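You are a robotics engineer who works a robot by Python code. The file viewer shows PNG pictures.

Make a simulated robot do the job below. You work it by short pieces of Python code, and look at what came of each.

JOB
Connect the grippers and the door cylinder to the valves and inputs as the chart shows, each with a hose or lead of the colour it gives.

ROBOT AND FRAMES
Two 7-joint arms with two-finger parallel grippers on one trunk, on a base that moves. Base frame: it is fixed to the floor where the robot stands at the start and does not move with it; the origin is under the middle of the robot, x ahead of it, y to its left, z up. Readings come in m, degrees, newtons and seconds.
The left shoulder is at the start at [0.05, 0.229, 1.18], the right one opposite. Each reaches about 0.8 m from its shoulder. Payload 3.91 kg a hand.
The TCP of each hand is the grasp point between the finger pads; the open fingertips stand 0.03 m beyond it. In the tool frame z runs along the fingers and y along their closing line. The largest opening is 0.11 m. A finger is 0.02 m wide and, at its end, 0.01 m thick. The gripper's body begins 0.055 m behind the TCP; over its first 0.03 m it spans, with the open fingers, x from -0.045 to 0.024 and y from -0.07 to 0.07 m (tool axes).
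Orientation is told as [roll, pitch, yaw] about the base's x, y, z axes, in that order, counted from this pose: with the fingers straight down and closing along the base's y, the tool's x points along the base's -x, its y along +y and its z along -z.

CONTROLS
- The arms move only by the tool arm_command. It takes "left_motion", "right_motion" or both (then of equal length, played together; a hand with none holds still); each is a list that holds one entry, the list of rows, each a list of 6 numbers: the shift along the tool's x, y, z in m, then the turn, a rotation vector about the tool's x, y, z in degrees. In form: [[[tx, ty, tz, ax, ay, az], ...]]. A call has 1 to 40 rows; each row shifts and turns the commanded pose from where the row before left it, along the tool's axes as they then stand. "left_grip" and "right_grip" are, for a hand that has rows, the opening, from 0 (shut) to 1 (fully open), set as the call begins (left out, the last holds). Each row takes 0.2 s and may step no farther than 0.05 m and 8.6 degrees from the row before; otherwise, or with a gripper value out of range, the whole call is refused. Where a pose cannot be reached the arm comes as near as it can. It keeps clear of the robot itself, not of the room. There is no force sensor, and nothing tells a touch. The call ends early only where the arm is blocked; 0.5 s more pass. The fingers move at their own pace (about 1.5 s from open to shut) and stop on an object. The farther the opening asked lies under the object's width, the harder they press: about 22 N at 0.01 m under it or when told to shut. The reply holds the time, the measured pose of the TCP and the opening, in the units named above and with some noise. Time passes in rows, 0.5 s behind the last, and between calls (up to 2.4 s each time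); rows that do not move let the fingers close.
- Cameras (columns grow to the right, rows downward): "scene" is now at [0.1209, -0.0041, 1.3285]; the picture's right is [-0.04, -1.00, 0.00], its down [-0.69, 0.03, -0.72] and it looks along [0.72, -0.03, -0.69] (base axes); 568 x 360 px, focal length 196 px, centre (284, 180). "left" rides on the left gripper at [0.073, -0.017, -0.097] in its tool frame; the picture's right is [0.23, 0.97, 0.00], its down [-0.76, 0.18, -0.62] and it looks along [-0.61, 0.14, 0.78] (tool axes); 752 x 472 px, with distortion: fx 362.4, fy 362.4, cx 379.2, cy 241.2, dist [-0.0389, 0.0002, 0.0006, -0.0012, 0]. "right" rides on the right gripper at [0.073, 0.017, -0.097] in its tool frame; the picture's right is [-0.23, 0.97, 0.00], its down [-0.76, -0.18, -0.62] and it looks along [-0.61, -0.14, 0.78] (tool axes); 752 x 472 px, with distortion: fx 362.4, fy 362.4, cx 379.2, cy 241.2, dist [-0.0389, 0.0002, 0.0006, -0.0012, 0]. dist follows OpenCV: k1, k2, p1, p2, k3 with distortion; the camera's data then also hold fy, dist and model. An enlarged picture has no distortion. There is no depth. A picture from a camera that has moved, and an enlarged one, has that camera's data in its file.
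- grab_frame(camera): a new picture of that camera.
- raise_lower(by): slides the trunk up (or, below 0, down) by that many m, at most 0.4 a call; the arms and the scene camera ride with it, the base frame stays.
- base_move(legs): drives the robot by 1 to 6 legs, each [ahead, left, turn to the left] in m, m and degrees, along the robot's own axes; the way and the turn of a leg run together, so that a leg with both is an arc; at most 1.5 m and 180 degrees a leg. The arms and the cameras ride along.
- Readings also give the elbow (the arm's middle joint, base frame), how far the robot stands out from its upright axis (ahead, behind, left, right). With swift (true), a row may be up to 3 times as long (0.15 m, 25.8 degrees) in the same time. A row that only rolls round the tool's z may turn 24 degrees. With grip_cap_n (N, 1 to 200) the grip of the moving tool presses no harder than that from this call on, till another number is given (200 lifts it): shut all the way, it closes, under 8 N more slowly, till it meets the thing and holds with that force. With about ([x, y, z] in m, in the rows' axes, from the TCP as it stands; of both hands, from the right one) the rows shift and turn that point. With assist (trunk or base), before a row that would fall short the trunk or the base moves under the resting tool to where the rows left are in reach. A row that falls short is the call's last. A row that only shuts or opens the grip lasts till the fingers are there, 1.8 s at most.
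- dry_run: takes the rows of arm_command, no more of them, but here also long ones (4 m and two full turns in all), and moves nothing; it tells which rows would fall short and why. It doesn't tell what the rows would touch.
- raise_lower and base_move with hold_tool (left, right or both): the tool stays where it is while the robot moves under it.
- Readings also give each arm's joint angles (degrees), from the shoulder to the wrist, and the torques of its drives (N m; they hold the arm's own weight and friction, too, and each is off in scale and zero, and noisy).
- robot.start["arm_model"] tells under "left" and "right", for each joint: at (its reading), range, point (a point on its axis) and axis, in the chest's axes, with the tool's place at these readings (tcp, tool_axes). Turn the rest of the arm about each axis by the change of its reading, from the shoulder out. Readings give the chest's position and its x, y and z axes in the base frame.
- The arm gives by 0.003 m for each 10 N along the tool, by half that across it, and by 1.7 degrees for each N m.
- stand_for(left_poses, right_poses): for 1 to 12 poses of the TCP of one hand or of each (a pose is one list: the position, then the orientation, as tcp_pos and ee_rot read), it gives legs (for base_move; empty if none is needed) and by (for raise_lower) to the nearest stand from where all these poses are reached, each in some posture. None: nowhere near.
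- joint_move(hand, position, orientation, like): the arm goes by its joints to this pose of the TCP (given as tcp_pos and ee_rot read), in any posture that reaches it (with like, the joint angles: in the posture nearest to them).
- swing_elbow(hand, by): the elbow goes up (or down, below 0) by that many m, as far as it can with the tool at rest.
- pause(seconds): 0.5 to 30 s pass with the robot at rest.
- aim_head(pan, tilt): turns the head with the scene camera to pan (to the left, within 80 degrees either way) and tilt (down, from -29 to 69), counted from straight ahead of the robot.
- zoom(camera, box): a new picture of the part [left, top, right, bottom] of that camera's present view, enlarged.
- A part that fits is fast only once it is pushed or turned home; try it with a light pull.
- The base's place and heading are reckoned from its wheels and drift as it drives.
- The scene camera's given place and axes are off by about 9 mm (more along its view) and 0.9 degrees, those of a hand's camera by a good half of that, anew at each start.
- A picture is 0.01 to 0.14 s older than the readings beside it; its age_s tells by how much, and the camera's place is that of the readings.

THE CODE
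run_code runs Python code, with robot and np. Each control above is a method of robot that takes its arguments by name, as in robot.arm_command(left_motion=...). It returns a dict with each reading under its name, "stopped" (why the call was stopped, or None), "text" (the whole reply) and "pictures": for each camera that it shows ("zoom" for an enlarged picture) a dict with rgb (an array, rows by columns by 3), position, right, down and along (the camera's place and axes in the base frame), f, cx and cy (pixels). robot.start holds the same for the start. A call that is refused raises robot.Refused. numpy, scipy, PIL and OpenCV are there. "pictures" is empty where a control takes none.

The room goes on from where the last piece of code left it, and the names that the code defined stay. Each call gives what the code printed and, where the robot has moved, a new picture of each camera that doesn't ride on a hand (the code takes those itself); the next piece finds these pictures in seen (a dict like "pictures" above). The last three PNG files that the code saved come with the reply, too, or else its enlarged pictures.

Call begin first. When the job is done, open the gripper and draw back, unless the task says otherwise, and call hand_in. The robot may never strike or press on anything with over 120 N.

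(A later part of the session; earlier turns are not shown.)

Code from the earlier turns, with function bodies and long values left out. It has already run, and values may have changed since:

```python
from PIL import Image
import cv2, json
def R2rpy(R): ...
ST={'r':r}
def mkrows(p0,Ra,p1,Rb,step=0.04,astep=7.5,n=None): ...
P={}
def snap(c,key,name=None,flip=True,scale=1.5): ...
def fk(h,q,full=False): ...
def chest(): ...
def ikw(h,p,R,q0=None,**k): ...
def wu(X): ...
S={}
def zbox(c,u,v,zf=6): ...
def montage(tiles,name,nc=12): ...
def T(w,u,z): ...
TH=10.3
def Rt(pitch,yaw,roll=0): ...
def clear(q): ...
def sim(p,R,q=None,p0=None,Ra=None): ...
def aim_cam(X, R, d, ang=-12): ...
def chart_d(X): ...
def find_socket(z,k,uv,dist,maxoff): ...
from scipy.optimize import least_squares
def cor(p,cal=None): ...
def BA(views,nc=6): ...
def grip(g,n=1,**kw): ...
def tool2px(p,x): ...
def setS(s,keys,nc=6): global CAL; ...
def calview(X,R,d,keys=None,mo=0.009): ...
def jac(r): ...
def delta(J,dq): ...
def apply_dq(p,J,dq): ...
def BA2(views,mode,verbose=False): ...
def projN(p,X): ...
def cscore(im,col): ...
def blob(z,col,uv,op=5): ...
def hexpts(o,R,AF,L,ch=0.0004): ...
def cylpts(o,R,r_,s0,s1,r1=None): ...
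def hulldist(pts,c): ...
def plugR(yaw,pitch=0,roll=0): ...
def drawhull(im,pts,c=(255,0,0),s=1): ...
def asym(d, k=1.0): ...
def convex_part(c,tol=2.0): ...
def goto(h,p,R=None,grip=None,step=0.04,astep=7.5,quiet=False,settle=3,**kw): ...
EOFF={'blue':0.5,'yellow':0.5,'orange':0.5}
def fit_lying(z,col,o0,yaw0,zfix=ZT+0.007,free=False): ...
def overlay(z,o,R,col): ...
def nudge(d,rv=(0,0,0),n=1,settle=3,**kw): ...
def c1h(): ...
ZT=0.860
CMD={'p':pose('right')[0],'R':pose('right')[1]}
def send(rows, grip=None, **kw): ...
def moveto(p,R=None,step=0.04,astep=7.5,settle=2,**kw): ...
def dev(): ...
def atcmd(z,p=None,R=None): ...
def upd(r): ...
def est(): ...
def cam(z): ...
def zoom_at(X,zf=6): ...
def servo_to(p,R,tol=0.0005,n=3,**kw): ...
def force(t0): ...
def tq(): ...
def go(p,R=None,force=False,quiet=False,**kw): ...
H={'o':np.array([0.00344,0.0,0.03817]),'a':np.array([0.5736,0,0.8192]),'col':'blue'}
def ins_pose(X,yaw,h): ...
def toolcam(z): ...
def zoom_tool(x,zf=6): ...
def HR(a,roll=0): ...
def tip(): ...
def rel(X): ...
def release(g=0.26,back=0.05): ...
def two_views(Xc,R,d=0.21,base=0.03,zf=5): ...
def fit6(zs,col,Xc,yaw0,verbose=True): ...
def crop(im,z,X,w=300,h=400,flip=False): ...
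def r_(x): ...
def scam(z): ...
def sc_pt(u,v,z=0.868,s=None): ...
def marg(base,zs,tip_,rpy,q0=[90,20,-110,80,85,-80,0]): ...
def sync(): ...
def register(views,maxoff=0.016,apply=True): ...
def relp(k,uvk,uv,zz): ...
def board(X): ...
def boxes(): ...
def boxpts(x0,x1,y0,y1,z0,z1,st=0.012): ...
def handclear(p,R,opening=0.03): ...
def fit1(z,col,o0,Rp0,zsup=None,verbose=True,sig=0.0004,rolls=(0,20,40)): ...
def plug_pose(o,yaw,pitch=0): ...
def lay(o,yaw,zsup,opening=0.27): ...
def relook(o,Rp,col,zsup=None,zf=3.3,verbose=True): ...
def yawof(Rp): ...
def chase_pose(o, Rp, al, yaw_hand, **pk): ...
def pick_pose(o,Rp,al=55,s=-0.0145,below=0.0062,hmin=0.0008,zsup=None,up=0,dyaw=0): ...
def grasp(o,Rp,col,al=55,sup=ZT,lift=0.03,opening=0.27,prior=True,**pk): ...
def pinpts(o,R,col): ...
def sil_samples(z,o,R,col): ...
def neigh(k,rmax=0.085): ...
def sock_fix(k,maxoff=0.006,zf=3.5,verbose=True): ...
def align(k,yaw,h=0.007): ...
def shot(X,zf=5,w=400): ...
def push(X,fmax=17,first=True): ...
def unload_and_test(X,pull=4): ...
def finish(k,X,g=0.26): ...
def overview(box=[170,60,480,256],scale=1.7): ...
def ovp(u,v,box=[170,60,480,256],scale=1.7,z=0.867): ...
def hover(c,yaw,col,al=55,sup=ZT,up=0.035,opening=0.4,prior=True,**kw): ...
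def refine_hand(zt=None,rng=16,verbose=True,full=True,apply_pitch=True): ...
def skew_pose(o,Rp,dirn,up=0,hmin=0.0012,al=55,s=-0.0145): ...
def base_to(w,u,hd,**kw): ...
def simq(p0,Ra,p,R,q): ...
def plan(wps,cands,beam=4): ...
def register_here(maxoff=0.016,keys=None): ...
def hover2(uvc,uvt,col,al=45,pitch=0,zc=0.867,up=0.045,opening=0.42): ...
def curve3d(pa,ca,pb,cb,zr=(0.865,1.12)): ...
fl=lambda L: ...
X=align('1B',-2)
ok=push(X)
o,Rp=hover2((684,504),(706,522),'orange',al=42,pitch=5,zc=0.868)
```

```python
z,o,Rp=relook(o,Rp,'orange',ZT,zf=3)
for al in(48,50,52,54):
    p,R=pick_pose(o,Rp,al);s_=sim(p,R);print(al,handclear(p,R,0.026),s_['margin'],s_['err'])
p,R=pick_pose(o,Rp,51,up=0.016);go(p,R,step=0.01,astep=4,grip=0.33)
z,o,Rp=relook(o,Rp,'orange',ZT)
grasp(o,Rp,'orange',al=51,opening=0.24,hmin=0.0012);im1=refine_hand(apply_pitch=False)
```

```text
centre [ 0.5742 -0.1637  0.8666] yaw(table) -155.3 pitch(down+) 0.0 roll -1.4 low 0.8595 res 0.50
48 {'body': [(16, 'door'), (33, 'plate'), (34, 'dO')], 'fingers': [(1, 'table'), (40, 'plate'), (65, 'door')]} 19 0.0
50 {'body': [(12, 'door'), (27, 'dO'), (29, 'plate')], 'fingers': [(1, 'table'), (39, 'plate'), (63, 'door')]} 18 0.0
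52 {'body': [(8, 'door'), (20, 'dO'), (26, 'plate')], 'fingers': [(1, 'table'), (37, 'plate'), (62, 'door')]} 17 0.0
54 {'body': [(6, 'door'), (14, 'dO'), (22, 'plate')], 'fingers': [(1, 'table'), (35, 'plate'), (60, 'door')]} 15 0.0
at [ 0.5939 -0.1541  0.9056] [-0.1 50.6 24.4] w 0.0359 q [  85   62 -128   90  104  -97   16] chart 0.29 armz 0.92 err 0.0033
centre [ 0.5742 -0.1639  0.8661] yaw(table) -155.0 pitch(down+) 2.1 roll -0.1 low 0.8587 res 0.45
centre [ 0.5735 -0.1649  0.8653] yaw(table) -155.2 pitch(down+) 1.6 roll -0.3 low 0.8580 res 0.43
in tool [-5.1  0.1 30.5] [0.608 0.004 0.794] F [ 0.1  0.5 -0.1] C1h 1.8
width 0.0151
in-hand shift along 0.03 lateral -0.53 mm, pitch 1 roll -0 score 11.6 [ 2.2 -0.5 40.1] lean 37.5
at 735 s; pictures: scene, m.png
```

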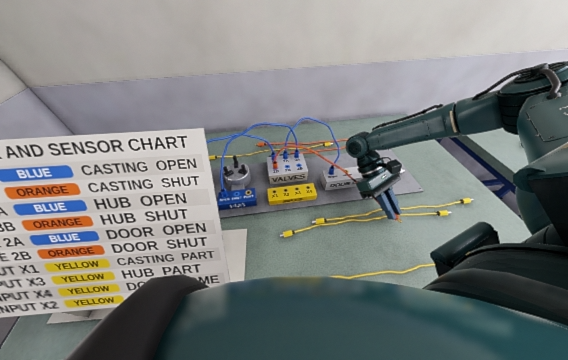

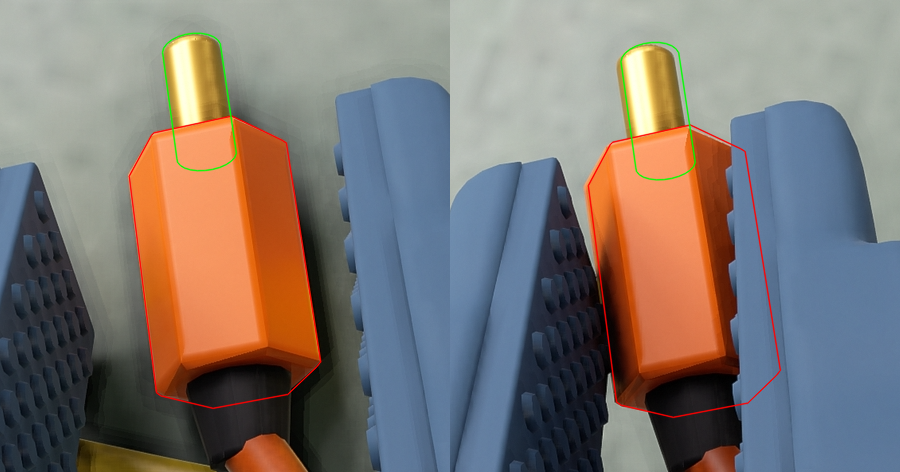

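```python
def shift_depth(d):
    c_=toolcam(P['h1'])['position'];v=H['o']-c_;H['o']=H['o']+v/np.linalg.norm(v)*d
shift_depth(-0.0013);print(H['o'])
go(T(0.62,-0.10,1.0),Rt(25,35),step=0.015,quiet=True)
go(T(0.66,0.02,1.08),Rt(-15,60),step=0.02,quiet=True)
p,R=ins_pose(S['cS'],72,0.035);print(sim(*ins_pose(S['cS'],72,-0.012)),handclear(*ins_pose(S['cS'],72,-0.012),0.022))
R2=Rt(-37,85)
go(T(0.70,0.18,1.03),R2,step=0.02)
go(T(0.705,0.33,1.0),R2,step=0.012)
snap('right','v1',scale=1);overview()
```

```text
[ 0.00274701 -0.00037483  0.03887524]
{'q': array([ 69.,  17., -92.,  79.,  64., -42.,  12.]), 'err': np.float64(0.0), 'margin': 17, 'chart': np.float64(0.021), 'armz': np.float64(0.965)} {'body': [(15, 'chucks'), (28, 'hO'), (49, 'hubcast')], 'fingers': [(2, 'hubcast'), (11, 'chucks'), (20, 'cO')]}
at [0.7017 0.1823 1.0324] [ -0.3 -36.9  85. ] w 0.0151 q [  90   54 -103  112   95  -42  -17] chart 0.07 armz 1.07 err 0.0038
at [0.7092 0.3295 1.0023] [ -0.3 -36.9  84.9] w 0.0151 q [  87   27 -104   93   88  -38   -3] chart 0.03 armz 1.04 err 0.0048
at 744 s; pictures: scene, v1.png, ov.png
```

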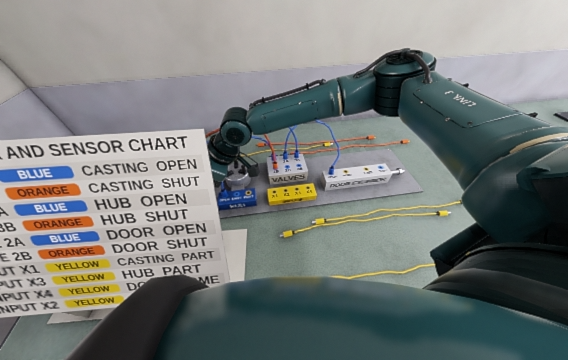

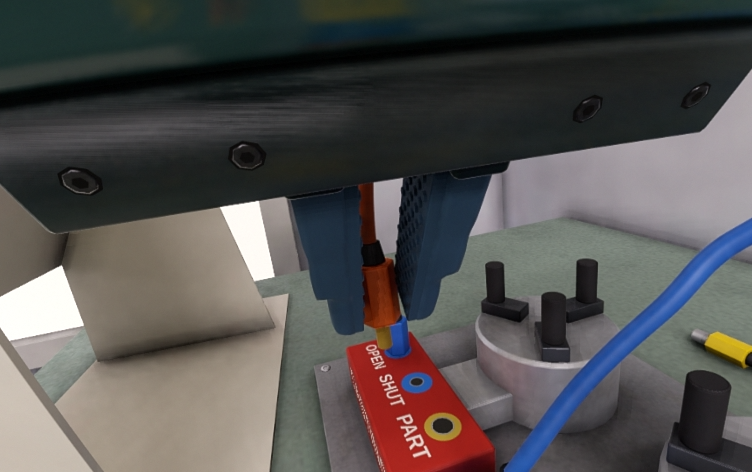

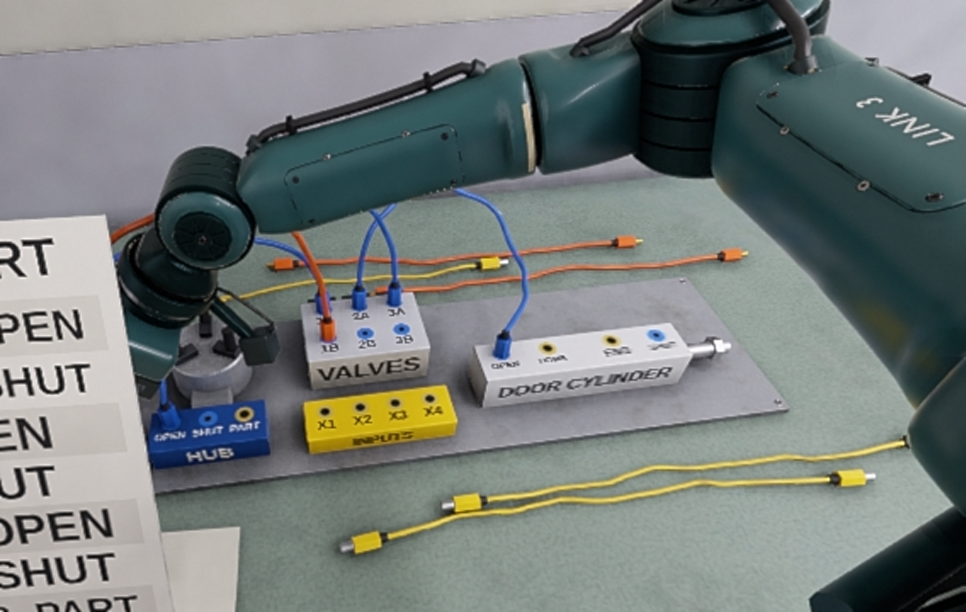

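```python
p,R=ins_pose(S['cS'],77,0.035);go(p,R,step=0.012)
im2=refine_hand(apply_pitch=False)
X=align('cS',77);ok=push(X);print(ok)
```

```text
at [0.7363 0.3771 0.9792] [  0.1 -37.6  76.9] w 0.0151 q [  85   17 -106   80   85  -35    5] chart 0.05 armz 1.01 err 0.0054
in-hand shift along 0.01 lateral 0.16 mm, pitch 2 roll -0 score 10.8 [ 2.8 -0.2 38.9] lean 37.5
{'body': [(15, 'chucks'), (29, 'hO'), (46, 'hubcast')], 'fingers': [(2, 'hubcast'), (10, 'chucks'), (21, 'cO')]}
seen ['cS', 'cP'] shift [1.4 0.5 0.9] res 0.1 tip-socket [-0.1 -1.7 15.4]
seen ['cS', 'cP'] shift [0.5 0.9 0.7] res 0.09 tip-socket [-0.4  0.3  6.6]
depth/force 0.3/0 1.6/-1 3.3/1 4.1/3 5.3/4 6.5/4 7.6/7 7.4/9 8.4/10 11.8/9 12.4/11 12.2/14 11.6/15 12.9/17 F [ 1.5 -3.  17.4] rel [  0.6   0.8 -12.9] w 0.0151
True
at 759 s; pictures: scene, m.png
```

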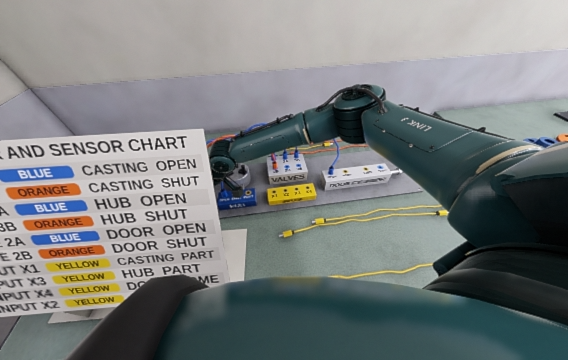

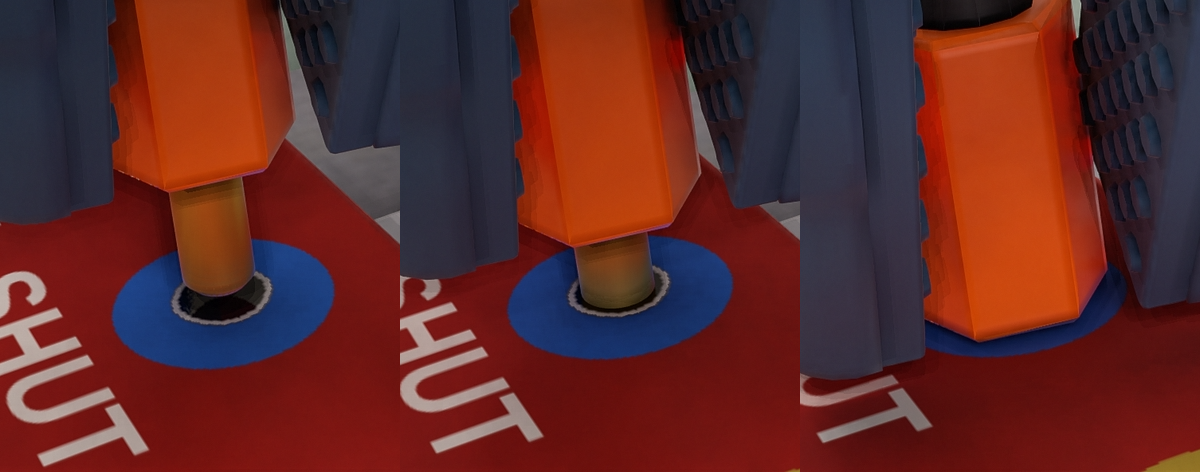

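```python
finish('cS',X,0.26)
go(T(0.705,0.33,1.0),Rt(-37,85),step=0.012)
go(T(0.69,0.18,1.02),step=0.015,quiet=True)
go(T(0.62,0.05,1.05),Rt(-20,50),step=0.025,quiet=True)
go(T(0.60,-0.15,1.10),Rt(-20,20),step=0.03,quiet=True)
overview()
```

```text
pull test 12.6/10 12.7/5 13.6/3 13.3/2 13.9/-0 13.0/-2 12.5/-3 13.4/-4 HELD
at [0.7074 0.3294 1.0015] [  0.  -37.3  84.7] w 0.0288 q [  87   27 -104   93   88  -37   -3] chart 0.03 armz 1.04 err 0.0029
at 779 s; pictures: scene, z.png, ov.png
```

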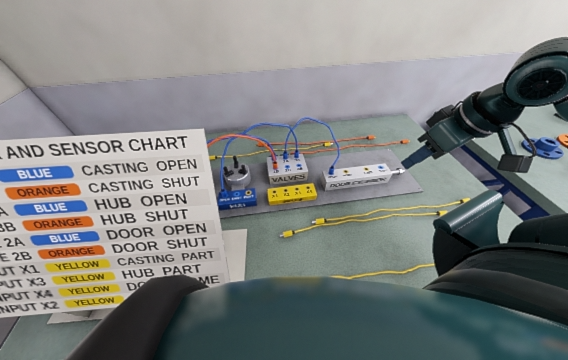

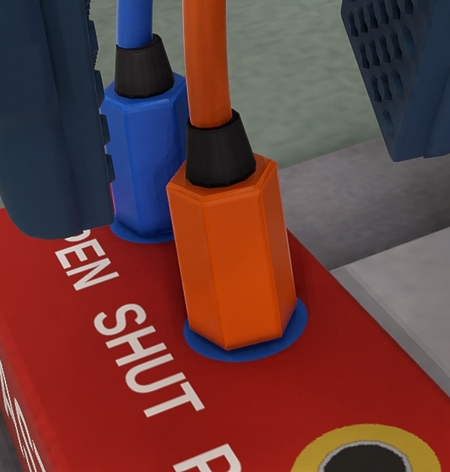

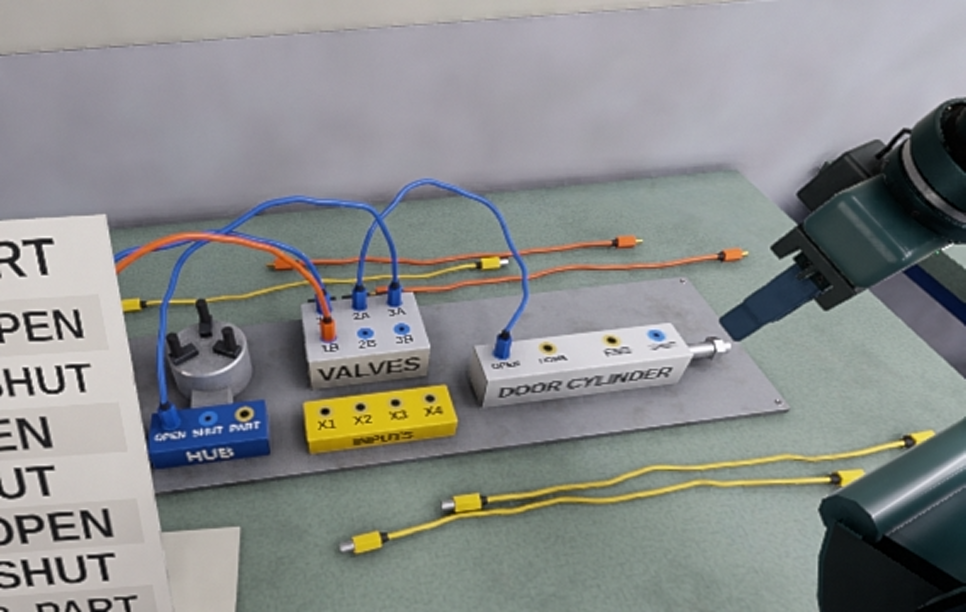

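```python
for base in[(0.232,-0.05,15),(0.232,-0.10,15)]:
    for zs_ in(1.10,1.14): print(base,zs_,[marg(base,zs_,(0.914,-0.42,0.87),(0,55,y)) for y in(88,92,96,100)],[marg(base,zs_,(0.967,-0.30,0.87),(0,55,y)) for y in(100,110,120,130)])
go(T(0.68,-0.16,1.14),Rt(-10,70),quiet=True)
base_to(0.23,-0.07,15)
r=upd(robot.raise_lower(by=-0.13));sync();print(wu(CMD['p']),ST['r']['chest position'])
robot.aim_head(pan=-22,tilt=40);sync()
```

```text
(0.232, -0.05, 15) 1.1 [15, 16, 17, 18] [-1, 23, 25, 29]
(0.232, -0.05, 15) 1.14 [19, 20, 20, 21] [-1, 27, 28, 32]
(0.232, -0.1, 15) 1.1 [13, 13, 14, 15] [-1, 23, 23, 27]
(0.232, -0.1, 15) 1.14 [17, 17, 17, 18] [-1, 12, 27, 30]
base [ 0.2322 -0.0688  0.    ] 15.8 None
[ 0.6903 -0.4041  1.0112] [0.2386, -0.0249, 1.1222]
at 788 s; pictures: scene
```

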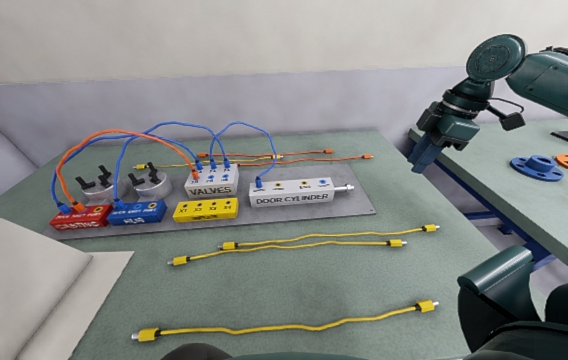

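```python
c=sc_pt(366,156.5,0.867);print(wu(c))
go(T(0.84,-0.40,0.98),Rt(35,95),step=0.03,quiet=True)
o,Rp=hover(T(0.914,-0.42,0.867),-88,'orange',al=54,up=0.03,opening=0.36)
p,R=pick_pose(o,Rp,54);print(sim(p,R),handclear(p,R))
```

```text
[ 0.9121 -0.4135  0.867 ]
at [ 0.9111 -0.3996  0.9189] [-0.1 53.8 92.1] w 0.0399 q [  90   36 -113   49   58  -98  -61] chart 0.48 armz 0.93 err 0.0033
centre [ 0.9092 -0.4153  0.8667] yaw(table) -91.5 pitch(down+) -0.0 roll -0.5 low 0.8597 res 0.36
{'q': array([  84.,   31., -109.,   40.,   56.,  -98.,  -60.]), 'err': np.float64(0.0), 'margin': 17, 'chart': np.float64(0.476), 'armz': np.float64(0.899)} {'body': [(22, 'plate'), (29, 'table'), (98, 'rod')], 'fingers': [(1, 'table'), (34, 'plate'), (138, 'rod')]}
at 792 s; pictures: scene, z.png
```

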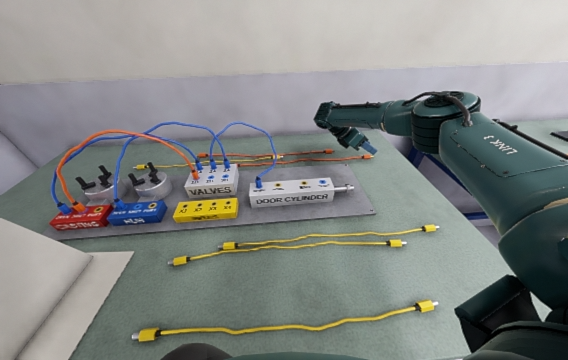

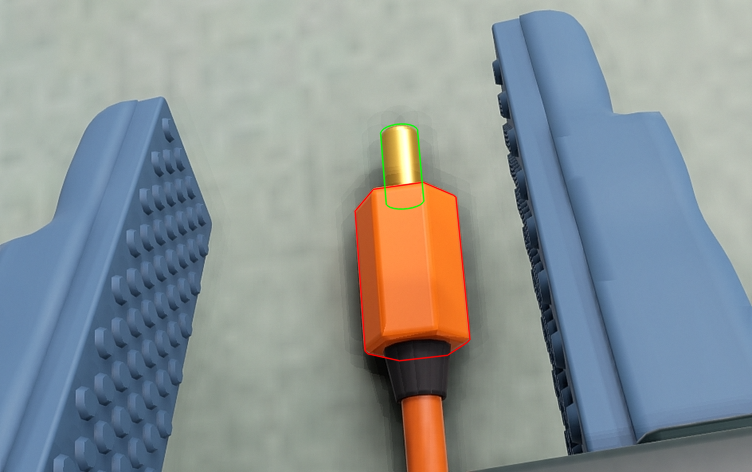

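```python
grasp(o,Rp,'orange',al=54,opening=0.26,hmin=0.0008);im1=refine_hand(apply_pitch=False)
def lift_hang(w=0.92,u=-0.46):
    go(T(w,u+0.03,1.0),Rt(55,110),step=0.015,quiet=True)
    r=upd(robot.raise_lower(by=float(1.262-ST['r']['chest position'][2])));sync()
    go(T(w,u,1.27),Rt(70,150),step=0.012,quiet=True)
    go(T(w-0.02,u+0.06,1.33),Rt(75,160),step=0.006,quiet=True)
    go(T(w-0.04,u+0.04,1.38),Rt(80,165),step=0.006)
lift_hang()
robot.aim_head(pan=-25,tilt=30);sync()
for pos,R in[((0.80,-0.42,1.38),Rt(85,-150)),((0.75,-0.42,1.38),Rt(88,-140))]:
    print(ikw('right',T(*pos),R,[120,90,-85,100,-40,50,-40]))
```

```text
centre [ 0.909  -0.4157  0.8661] yaw(table) -91.2 pitch(down+) 1.5 roll -0.7 low 0.8587 res 0.36
in tool [-4.8 -1.1 28.5] [ 0.564 -0.004  0.826] F [0.  0.1 4.2] C1h 0.9
width 0.015
in-hand shift along 0.57 lateral -0.50 mm, pitch 1 roll -1 score 11.7 [ 2.3 -0.5 38.9] lean 34.3
at [ 0.8776 -0.4203  1.3822] [  0.2  79.6 165.3] w 0.015 q [ 137   79 -112  105   38  -65 -119] chart 0.50 armz 1.20 err 0.0033
(array([101.35613095, 101.90436379, -71.49330148, 104.35111477, -66.36180732,  35.70984125, -15.85023734]), np.float64(1.9356950422818554e-16), np.float64(39.6488852349073))
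(array([104.93031574, 108.77627995, -74.23450273, 106.33163313, -43.52734094,  40.56174137, -35.79931725]), np.float64(3.3165624707314237e-16), np.float64(37.66836687095103))
at 816 s; pictures: scene, m.png
```

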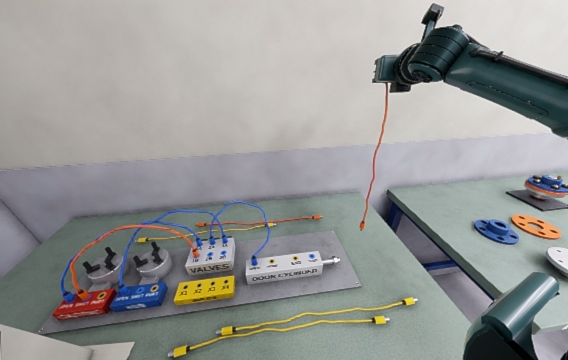

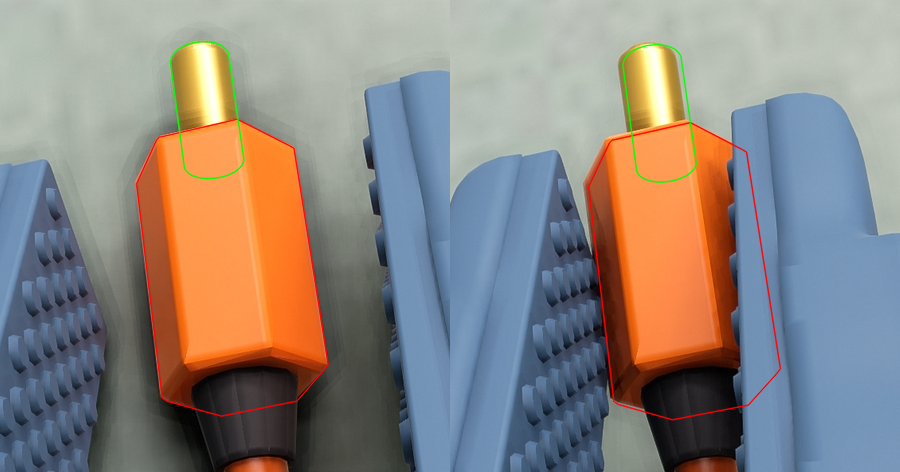

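```python
shift_depth(-0.0018);print(H['o'])
def jgo(p,R,like):
    q,e,mg=ikw('right',p,R,like)
    r=upd(robot.joint_move(hand='right',position=[float(x) for x in p],orientation=[float(x) for x in R2rpy(R)],like=[float(x) for x in q]));sync()
    print('at',wu(CMD['p']),ST['r']['right_joint angles'],r['stopped'])
jgo(T(0.78,-0.42,1.39),Rt(85,-142),[120,100,-90,104,-45,42,-38])
upd(robot.pause(seconds=3));print(ST['r']['right_gripper_width'])
```

```text
[ 0.0030782  -0.00028447  0.0373021 ]
Traceback (most recent call last):
  File "code116", line 7, in <module>
    jgo(T(0.78,-0.42,1.39),Rt(85,-142),[120,100,-90,104,-45,42,-38])
    ~~~^^^^^^^^^^^^^^^^^^^^^^^^^^^^^^^^^^^^^^^^^^^^^^^^^^^^^^^^^^^^^
  File "code116", line 5, in jgo
    r=upd(robot.joint_move(hand='right',position=[float(x) for x in p],orientation=[float(x) for x in R2rpy(R)],like=[float(x) for x in q]));sync()
          ~~~~~~~~~~~~~~~~^^^^^^^^^^^^^^^^^^^^^^^^^^^^^^^^^^^^^^^^^^^^^^^^^^^^^^^^^^^^^^^^^^^^^^^^^^^^^^^^^^^^^^^^^^^^^^^^^^^^^^^^^^^^^^^^^
Refused: it found no way there; nothing moved
at 816 s; pictures: scene
```

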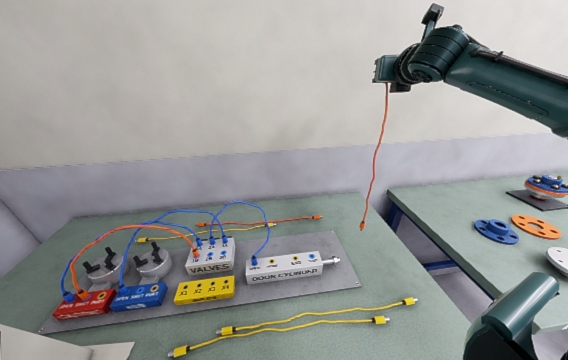

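```python
def qpose(q):
    o_,C=chest();p,R=fk('right',q);return o_+C@p,C@R
def show(q): 
    p,R=qpose(q);print(np.round(q),wu(p),'z',wu(R[:,2]).round(2),'x',wu(R[:,0]).round(2))
q0=np.array(ST['r']['right_joint angles']);q1,_,_=ikw('right',T(0.78,-0.42,1.39),Rt(85,-142),[120,100,-90,104,-45,42,-38])
for t in np.linspace(0,1,6): show(q0+(q1-q0)*t)
print(robot.dry_run(right_motion=[mkrows(CMD['p'],CMD['R'],T(0.78,-0.42,1.39),Rt(85,-142))])['text'])
```

```text
[ 137.   79. -112.  105.   38.  -65. -119.] [ 0.8787 -0.4205  1.3816] z [ 0.95 -0.26 -0.18] x [ 0.17 -0.04  0.98]
[ 130.   84. -104.  104.   20.  -43. -101.] [ 0.8797 -0.4217  1.4476] z [ 0.97 -0.1   0.2 ] x [-0.22 -0.19  0.96]
[124.  88. -96. 103.   2. -22. -83.] [ 0.8539 -0.4129  1.4901] z [0.88 0.13 0.46] x [-0.41 -0.27  0.87]
[117.  93. -87. 103. -16.  -0. -65.] [ 0.8215 -0.3975  1.493 ] z [0.78 0.39 0.49] x [-0.41 -0.27  0.87]
[110.  98. -79. 102. -34.  21. -47.] [ 0.7974 -0.3927  1.4548] z [0.75 0.6  0.28] x [-0.24 -0.15  0.96]
[104. 102. -71. 101. -52.  43. -29.] [ 0.78 -0.42  1.39] z [ 0.78  0.61 -0.09] x [0.07 0.05 1.  ]
right hand would fall short: row 6, 7, 8 (row 6: joint 7 at its end (1 is at the shoulder); short by 0.008 m and 5.0 degrees; another posture of the arm reaches the last pose; with assist the robot looks for a place from which the rows are in reach)
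at 816 s; pictures: scene
```

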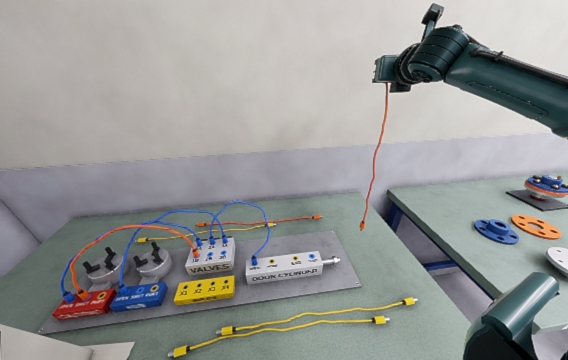

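```python
def follow_q(qa,qb,n):
    rows=[];p0,Ra=qpose(qa)
    for t in np.arange(1,n+1)/n:
        p,R=qpose(qa+(qb-qa)*t);rows+=mkrows(p0,Ra,p,R,n=1);p0,Ra=p,R
    r=send(rows+[[0]*6]*2);print(r['right_joint angles']);return r
qa=np.array(ST['r']['right_joint angles']);follow_q(qa,qa+(q1-qa)*0.45,14)
qa=np.array(ST['r']['right_joint angles']);qb=qa.copy();qb[5]=15;show(qa);show(qb)
p,R=qpose(qb)
try:
    r=upd(robot.joint_move(hand='right',position=[float(x) for x in p],orientation=[float(x) for x in R2rpy(R)],like=[float(x) for x in qb]));sync();print(ST['r']['right_joint angles'])
except robot.Refused as e: print('refused',e)
```

```text
[130.2, 89.8, -102.4, 103.3, -4.8, -16.2, -76.3]
[ 130.   90. -102.  103.   -5.  -16.  -76.] [ 0.8461 -0.4095  1.4917] z [0.85 0.2  0.49] x [-0.43 -0.28  0.86]
[ 130.   90. -102.  103.   -5.   15.  -76.] [ 0.8033 -0.3185  1.4734] z [0.63 0.67 0.39] x [-0.33 -0.23  0.92]
[127.0, 89.9, -99.4, 103.4, -4.6, 14.7, -76.5]
at 823 s; pictures: scene
```

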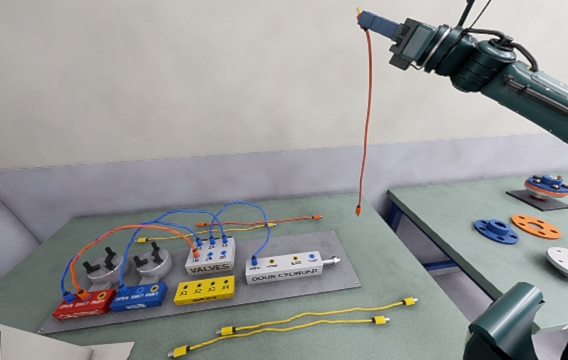

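```python
qa=np.array(ST['r']['right_joint angles']);follow_q(qa,q1,16);sync()
go(T(0.575,-0.45,1.385),Rt(90,-132),step=0.007,astep=2)
base_to(0.221,0.18,15.8)
robot.aim_head(pan=-25,tilt=48);upd(robot.pause(seconds=4));print(wu(CMD['p']))
```

```text
[121.6, 101.6, -85.5, 100.9, -57.1, 46.3, -26.0]
code119:3: UserWarning: Gimbal lock detected. Setting third angle to zero since it is not possible to uniquely determine all angles.
  go(T(0.575,-0.45,1.385),Rt(90,-132),step=0.007,astep=2)
at [ 0.5769 -0.4503  1.3865] [121.5  90.  -10.3] w 0.0149 q [132 128 -73 115 -39  71 -28] chart 0.50 armz 1.17 err 0.0025
base [0.2184 0.1782 0.    ] 15.7 None
[ 0.5664 -0.205   1.3866]
at 849 s; pictures: scene
```

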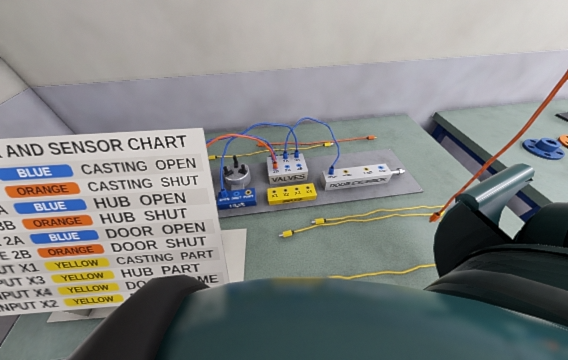

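```python
import warnings; warnings.filterwarnings('ignore')
def land_and_come():
    go(T(0.535,-0.20,1.36),Rt(88,-135),step=0.006,astep=2,quiet=True);upd(robot.pause(seconds=2))
    go(T(0.55,-0.17,1.29),Rt(85,-125),step=0.008,astep=3,quiet=True)
    go(T(0.59,-0.07,1.24),Rt(78,-100),step=0.012,astep=3,quiet=True)
    go(T(0.60,0.04,1.18),Rt(65,-90),step=0.012,astep=3,quiet=True)
    go(T(0.61,0.14,1.15),Rt(48,-85),step=0.012,astep=3)
    go(T(0.66,0.11,1.11),Rt(0,-35),step=0.02,astep=6)
land_and_come()
go(T(0.68,0.07,1.07),Rt(-15,-10),step=0.02,astep=6)
register_here()
p,R=ins_pose(S['3B'],-2,0.03)
go(T(0.73,0.055,1.02),R,step=0.02,astep=6,quiet=True)
go(p,R,step=0.015)
im2=refine_hand(apply_pitch=False);overview()
```

```text
at [0.6105 0.1382 1.1495] [  0.2  48.  -85.1] w 0.0149 q [ 127   71 -125  131  -54   40  -37] chart 0.08 armz 1.17 err 0.0019
at [0.6602 0.1072 1.1084] [  0.1  -0.2 -35. ] w 0.0149 q [ 127   43 -126  116  -69   72  -68] chart 0.05 armz 1.17 err 0.0032
at [0.6781 0.0685 1.0714] [ -0.1 -15.3  -9.9] w 0.0149 q [ 121   51 -125  125  -96   73  -83] chart 0.10 armz 1.13 err 0.0028
shift [0.8 1.9 0.3] yaw 0.08 2B:0.3,0.0 X1:-0.0,0.1 X2:-0.1,-0.0 X3:-0.0,-0.1 X4:-0.1,-0.1 dH:0.1,0.2 dE:-0.1,-0.2
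at [0.7903 0.0528 0.9881] [ -0.1 -34.3  -2. ] w 0.0149 q [ 102   51 -126  112 -132   60  -84] chart 0.15 armz 1.03 err 0.0048
in-hand shift along -0.02 lateral 0.28 mm, pitch 1 roll -1 score 11.5 [ 3.1 -0.  37.3] lean 34.3
at 872 s; pictures: scene, ov.png
```

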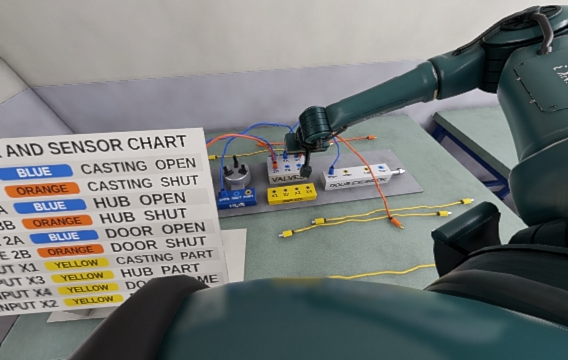

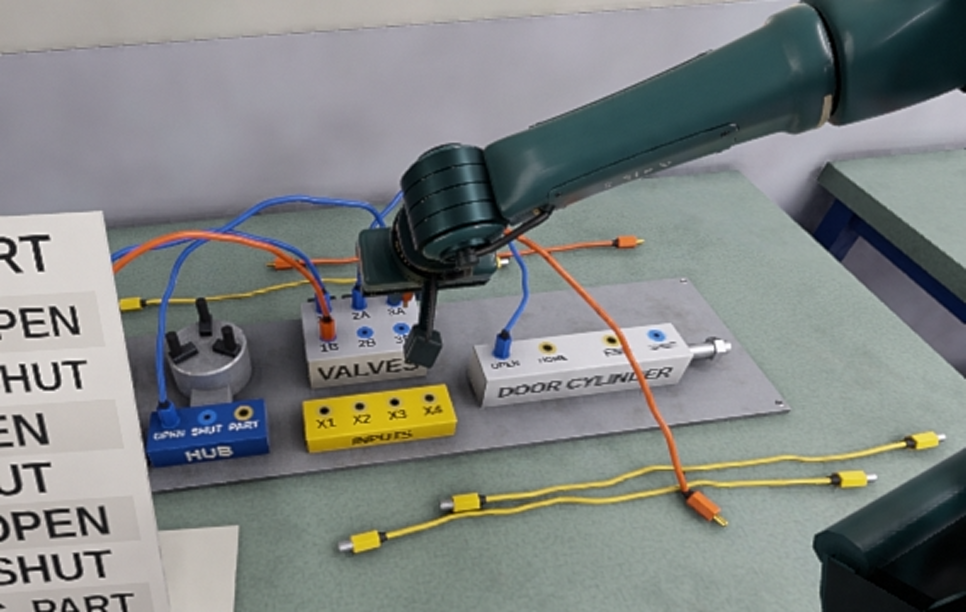

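```python
X=align('3B',-2);ok=push(X);print(ok)
```

```text
{'body': [(37, 'dO'), (58, '1B'), (66, 'door')], 'fingers': [(1, 'valves'), (30, '3A'), (31, '2A')]}
seen ['3B', '2B'] shift [ 1.2 -0.8 -0.4] res 0.07 tip-socket [-2.3  1.7 16.5]
seen ['3B', '2B'] shift [ 1.9 -0.4 -0.2] res 0.07 tip-socket [0.1 1.5 5.7]
seen ['3B', '2B'] shift [ 2.4 -0.9  0.2] res 0.07 tip-socket [-1.1  0.2  7.2]
seen ['3B', '2B'] shift [ 2.  -0.4  0.2] res 0.07 tip-socket [-0.1 -0.9  7.2]
seen ['3B', '2B'] shift [ 2.3 -1.3 -0.2] res 0.07 tip-socket [0.3 0.5 6. ]
depth/force -0.4/0 1.5/0 2.5/2 4.3/4 6.3/4 7.2/6 7.3/8 7.2/10 10.7/10 11.6/11 11.4/13 12.1/18 F [-6.  -5.  17.5] rel [ -0.5  -1.1 -12.1] w 0.015
True
at 887 s; pictures: scene, m.png
```

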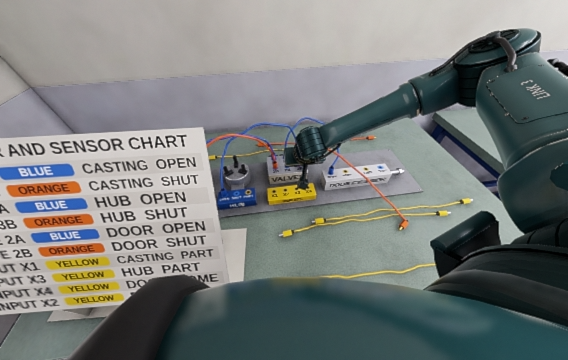

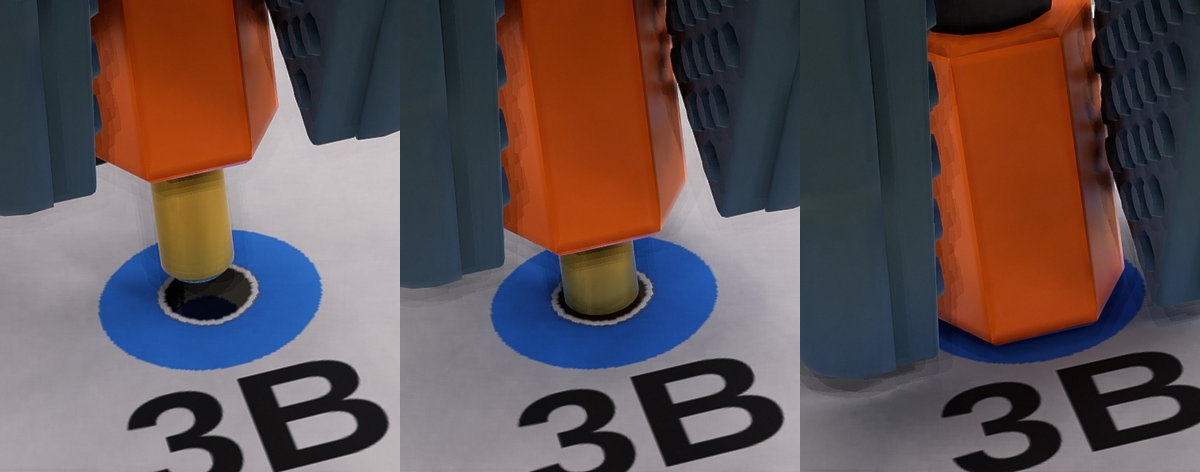

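```python
finish('3B',X,0.24)
go(T(0.70,0.055,1.06),step=0.02,quiet=True)
go(T(0.66,0.02,1.16),Rt(-15,-10),step=0.025,quiet=True)
go(T(0.64,-0.25,1.2),Rt(-30,-20),step=0.03)
def flip():
    q=np.array(ST['r']['right_joint angles']);q[4]-=180*np.sign(q[4]);q[5]*=-1;q[6]-=180*np.sign(q[6])
    r=upd(robot.joint_move(hand='right',position=[float(x) for x in CMD['p']],orientation=[float(x) for x in R2rpy(CMD['R'])],like=[float(x) for x in q]));sync();print(ST['r']['right_joint angles'],r['stopped'])
try: flip()
except robot.Refused as e: print('refused',e)
overview()
```

```text
pull test 12.0/6 11.4/4 11.0/3 11.1/0 10.3/-2 10.6/-6 HELD
at [0.7032 0.0498 1.0613] [ -0.2 -34.4  -2. ] w 0.0266 q [ 110   59 -121  133 -127   76  -81] chart 0.12 armz 1.10 err 0.0063
at [0.6604 0.0143 1.1585] [  0.1 -15.2  -9.9] w 0.0266 q [ 126   66 -110  129  -86   90  -94] chart 0.15 armz 1.20 err 0.0059
at [ 0.6408 -0.252   1.201 ] [ -0.1 -30.3 -19.9] w 0.0266 q [ 122  113  -87  126 -104  102 -137] chart 0.29 armz 1.15 err 0.0023
[117.9, 113.2, -84.5, 127.2, 77.0, -100.8, 43.6] None
at 908 s; pictures: scene, z.png, ov.png
```

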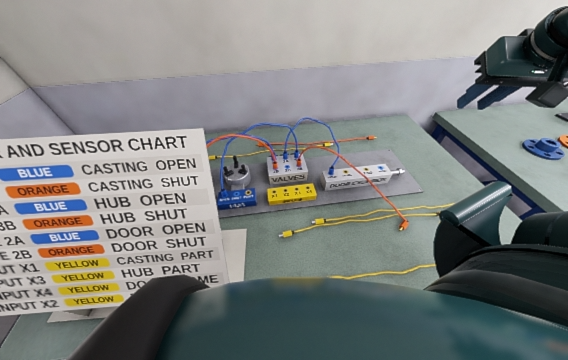

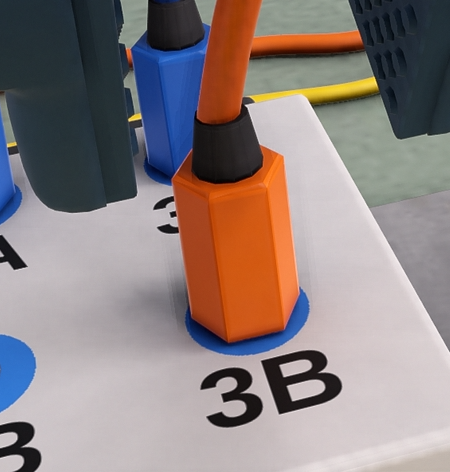

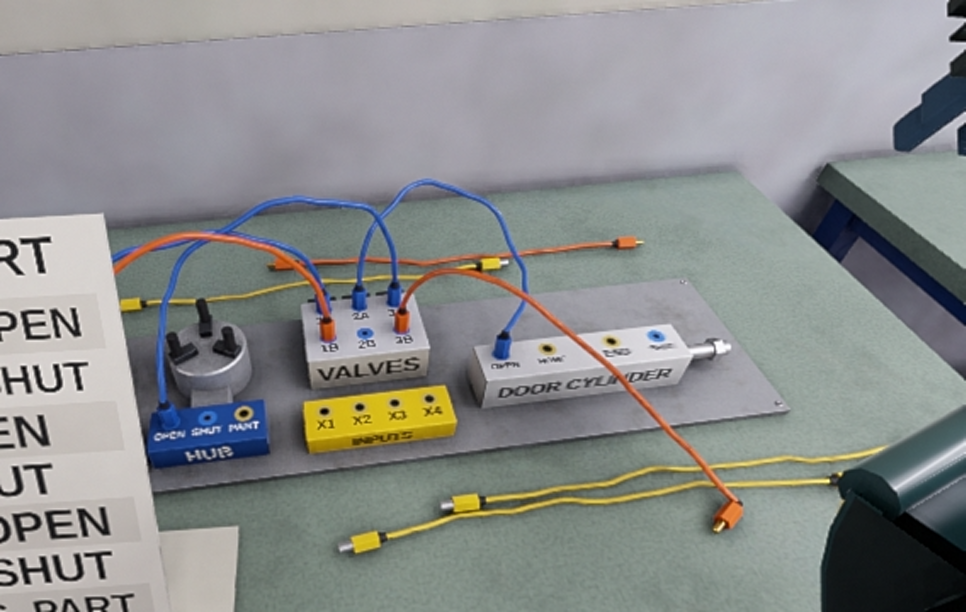

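```python
go(T(0.60,-0.22,1.08),Rt(10,-15),step=0.03,quiet=True)
o,Rp=hover2((729,516),(716,531),'orange',al=42,pitch=5,zc=0.868)
```

```text
[ 0.5602 -0.1982  0.868 ] 121
{'body': [(34, 'plate'), (37, 'table'), (46, 'door')], 'fingers': [(2, 'table'), (52, 'plate'), (89, 'door')]} 16 0.0 0.287
at [ 0.5694 -0.2112  0.9359] [ -0.1  42.4 -59.1] w 0.0462 q [  94  100 -127   92  127  -80   52] chart 0.29 armz 0.97 err 0.0012
centre [ 0.5601 -0.1977  0.8654] yaw(table) 121.5 pitch(down+) -0.8 roll 1.9 low 0.8581 res 0.33
at 912 s; pictures: scene, z.png
```

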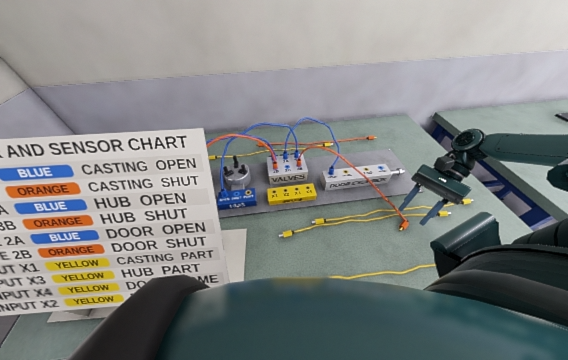

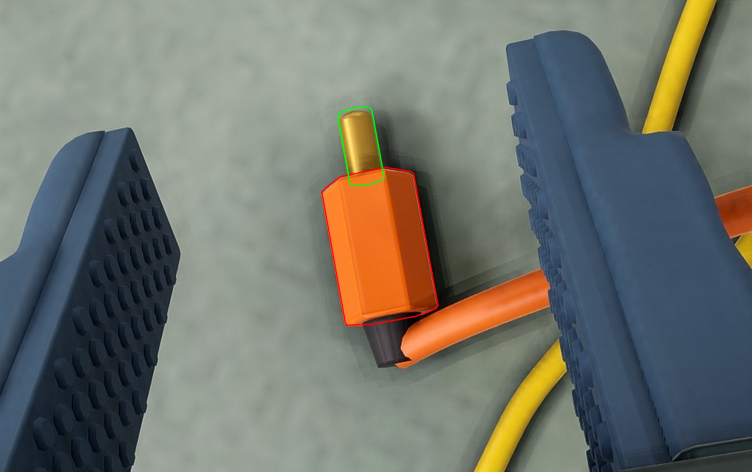

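```python
z,o,Rp=relook(o,Rp,'orange',ZT,zf=3)
p,R=pick_pose(o,Rp,52,up=0.014,s=-0.013);go(p,R,step=0.01,astep=4,grip=0.3)
z,o,Rp=relook(o,Rp,'orange',ZT)
EOFF.update(orange=2.2,blue=3.0)
grasp(o,Rp,'orange',al=52,opening=0.24,hmin=0.0012,s=-0.0135);im1=refine_hand(apply_pitch=False)
```

```text
centre [ 0.5605 -0.198   0.8677] yaw(table) 121.3 pitch(down+) -3.4 roll -3.3 low 0.8598 res 0.29
at [ 0.5695 -0.2139  0.9009] [  0.1  51.9 -58.8] w 0.0329 q [  88   88 -137   78  147  -80   36] chart 0.29 armz 0.92 err 0.0011
centre [ 0.5724 -0.2069  0.8999] yaw(table) 133.4 pitch(down+) 31.1 roll 4.8 low 0.8877 res 4.12
centre [ 0.5722 -0.2061  0.8927] yaw(table) 123.1 pitch(down+) 5.6 roll -3.6 low 0.8843 res 1.37
in tool [-6.5 -1.2 30.3] [0.532 0.013 0.847] F [ 0.2  1.1 -0.5] C1h 30.1
width 0.0
in-hand shift along 1.39 lateral -0.67 mm, pitch -2 roll -0 score 2.5 [ 0.6 -0.7 41.6] lean 32.1
at 920 s; pictures: scene, m.png
```

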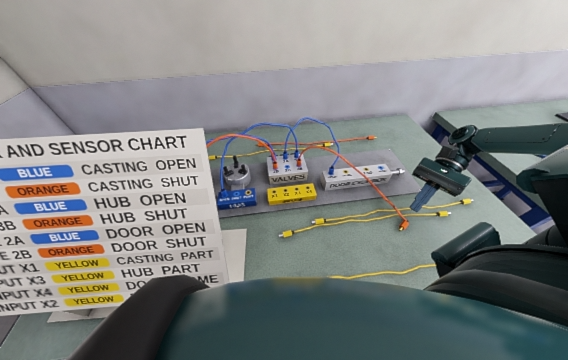

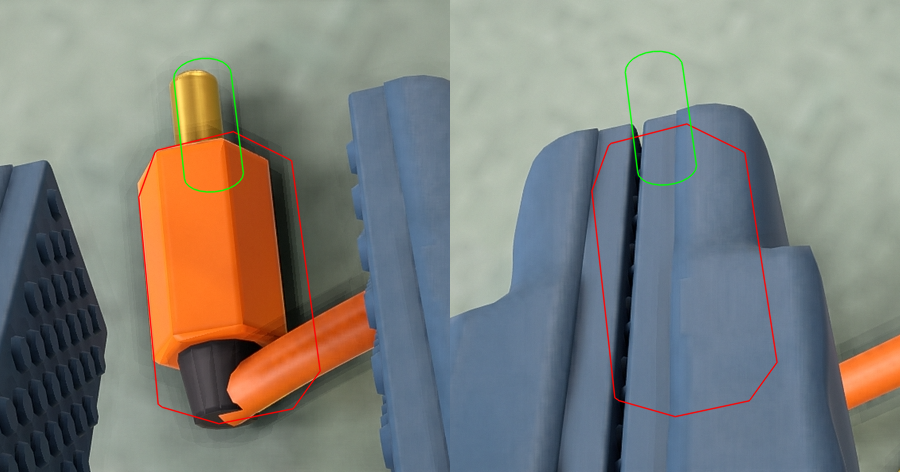

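```python
def contour_near(z,col,o0,Rp0,pad):
    m=cscore(z['rgb'],col).astype(np.uint8);m=cv2.morphologyEx(m,cv2.MORPH_OPEN,np.ones((5,5),np.uint8))
    cs,_=cv2.findContours(m,cv2.RETR_LIST,cv2.CHAIN_APPROX_NONE);c=np.vstack([k[:,0,:] for k in cs if len(k)>150]).astype(float)[::3]
    hb=projN(z,hexpts(o0,Rp0,0.014,0.024));d=hulldist(hb,c);c=c[np.abs(d)<pad]
    ax=projN(z,[o0,o0-0.024*Rp0[:,0]]);t=(c-ax[0])@(ax[1]-ax[0])/np.sum((ax[1]-ax[0])**2);return c,t
def fit_flat(z,col,o0,yaw0,sup=ZT,verbose=True):
    # plug lying flat on sup; only x, y, yaw; uses outline near the prediction, front 80 %
    y=np.r_[o0[:2],yaw0];mk=lambda y:(np.r_[y[:2],sup+0.007],plugR(y[2]))
    for pad,k in((35,8),(16,3),(8,1.5)):
        c,t=contour_near(z,col,*mk(y),pad);c=c[t<0.75]
        f=lambda y:hulldist(projN(z,hexpts(*mk(y),0.014,0.024)),c)+EOFF[col]*0.7
        y=least_squares(f,y,loss='cauchy',f_scale=k,x_scale=[1e-3,1e-3,3]).x
    o_,R=mk(y);res=np.median(np.abs(f(y)))
    if verbose: print('flat centre',wu(o_-0.012*R[:,0]),'yaw %.1f res %.2f n %d'%(y[2]-TH,res,len(c)))
    if res>1.6 or len(c)<60: Image.fromarray(overlay(z,o_,R,col)).save('m.png');raise Exception('poor fit')
    return o_,R
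def grasp_flat(o,Rp,col,al=54,sup=ZT,lift=0.03,opening=0.25,**pk):
    pk.setdefault('zsup',sup);pk.setdefault('hmin',0.0010)
    p,R=pick_pose(o,Rp,al,**pk);hc=handclear(p,R,opening*0.11)
    if hc['body'][0][0]<3: raise Exception(str(hc))
    servo_to(p+[0,0,0.006],R,step=0.008,n=1,grip=opening);t0=tq()
    o,Rp=fit_flat(zoom_at(o-0.008*Rp[:,0],4),col,o,yawof(Rp),sup,False)
    p,R=pick_pose(o,Rp,al,**pk);servo_to(p,R,step=0.004,n=2);F=force(t0)
    z0=zoom_at(o-0.008*Rp[:,0],4);o,Rp=fit_flat(z0,col,o,yawof(Rp),sup)
    pe,Re=est();cc=Re.T@(o-0.012*Rp[:,0]-pe);a=Re.T@Rp[:,0]
    print('in tool',(cc*1000).round(1),a.round(3),'F',wu(F).round(1),'C1h %.1f'%(((pe+Re@[-0.01,0,0.03])[2]-sup)*1000))
    send([[0]*6],grip=0,grip_cap_n=6);r=send([[0]*6]*3,grip=0,grip_cap_n=200)
    r=moveto(CMD['p']+[0,0,lift],step=0.01);print('width',r['right_gripper_width'])
    cc[1]=0;a[1]=0;a/=np.linalg.norm(a);H.update(o=cc+0.012*a,a=a,col=col,roll=0)
    im=refine_hand(apply_pitch=False)
    montage([overlay(z0,o,Rp,col)[:,150:600],im[:,150:600]],'m.png')
    if not 0.012<r['right_gripper_width']<0.0165: raise Exception('bad grip')
Rp=plugR(121.3+TH);o=T(0.5603,-0.198,0.867)+0.012*Rp[:,0]
send([[0]*6],grip=0.3)
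p,R=pick_pose(o,Rp,52,up=0.016,s=-0.013);go(p,R,step=0.01,astep=4)
o,Rp=fit_flat(zoom_at(o-0.008*Rp[:,0],3.5),'orange',o,yawof(Rp))
grasp_flat(o,Rp,'orange',al=52,opening=0.24,s=-0.0135)
```

```text
at [ 0.5696 -0.2129  0.9036] [ -0.4  52.3 -59. ] w 0.033 q [  80   88 -129   78  146  -80   37] chart 0.29 armz 0.92 err 0.0010
flat centre [ 0.56   -0.1979  0.867 ] yaw 121.7 res 0.33 n 134
flat centre [ 0.5586 -0.2024  0.867 ] yaw 118.1 res 1.59 n 166
in tool [-6.1 -2.  24.2] [0.616 0.016 0.788] F [-0.1  1.  -1.2] C1h 0.4
width 0.0146
in-hand shift along 0.61 lateral -1.39 mm, pitch 3 roll -10 score 6.8 [ 1.7 -1.4 34.2] lean 38.0
at 930 s; pictures: scene, m.png
```

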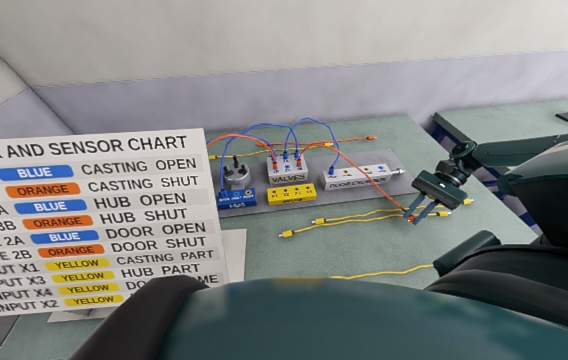

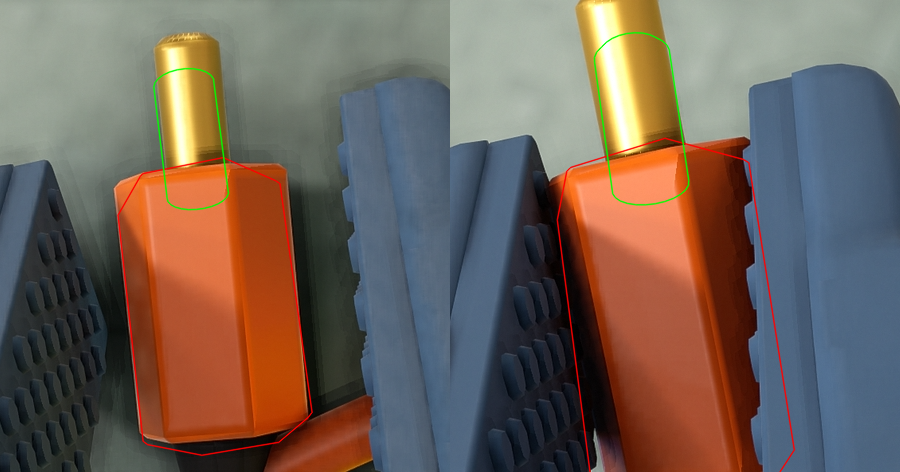

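```python
a=np.array([np.sin(np.radians(62)),0,np.cos(np.radians(62))]);H.update(a=a,o=np.array([-0.0015,0,0.0215])+0.012*a,roll=0)
zt=zoom_tool(H['o']-0.006*H['a'],3.5)
im=refine_hand(zt,rng=36);im=refine_hand(zt,rng=10)
Image.fromarray(im).save('z.png')
```

```text
in-hand shift along -1.83 lateral 0.00 mm, pitch -1 roll -22 score 12.0 [ 7.4  0.  26.5] lean 61.0
in-hand shift along 0.06 lateral -0.04 mm, pitch 0 roll -18 score 12.0 [ 7.4 -0.  26.5] lean 61.0
at 933 s; pictures: z.png
```

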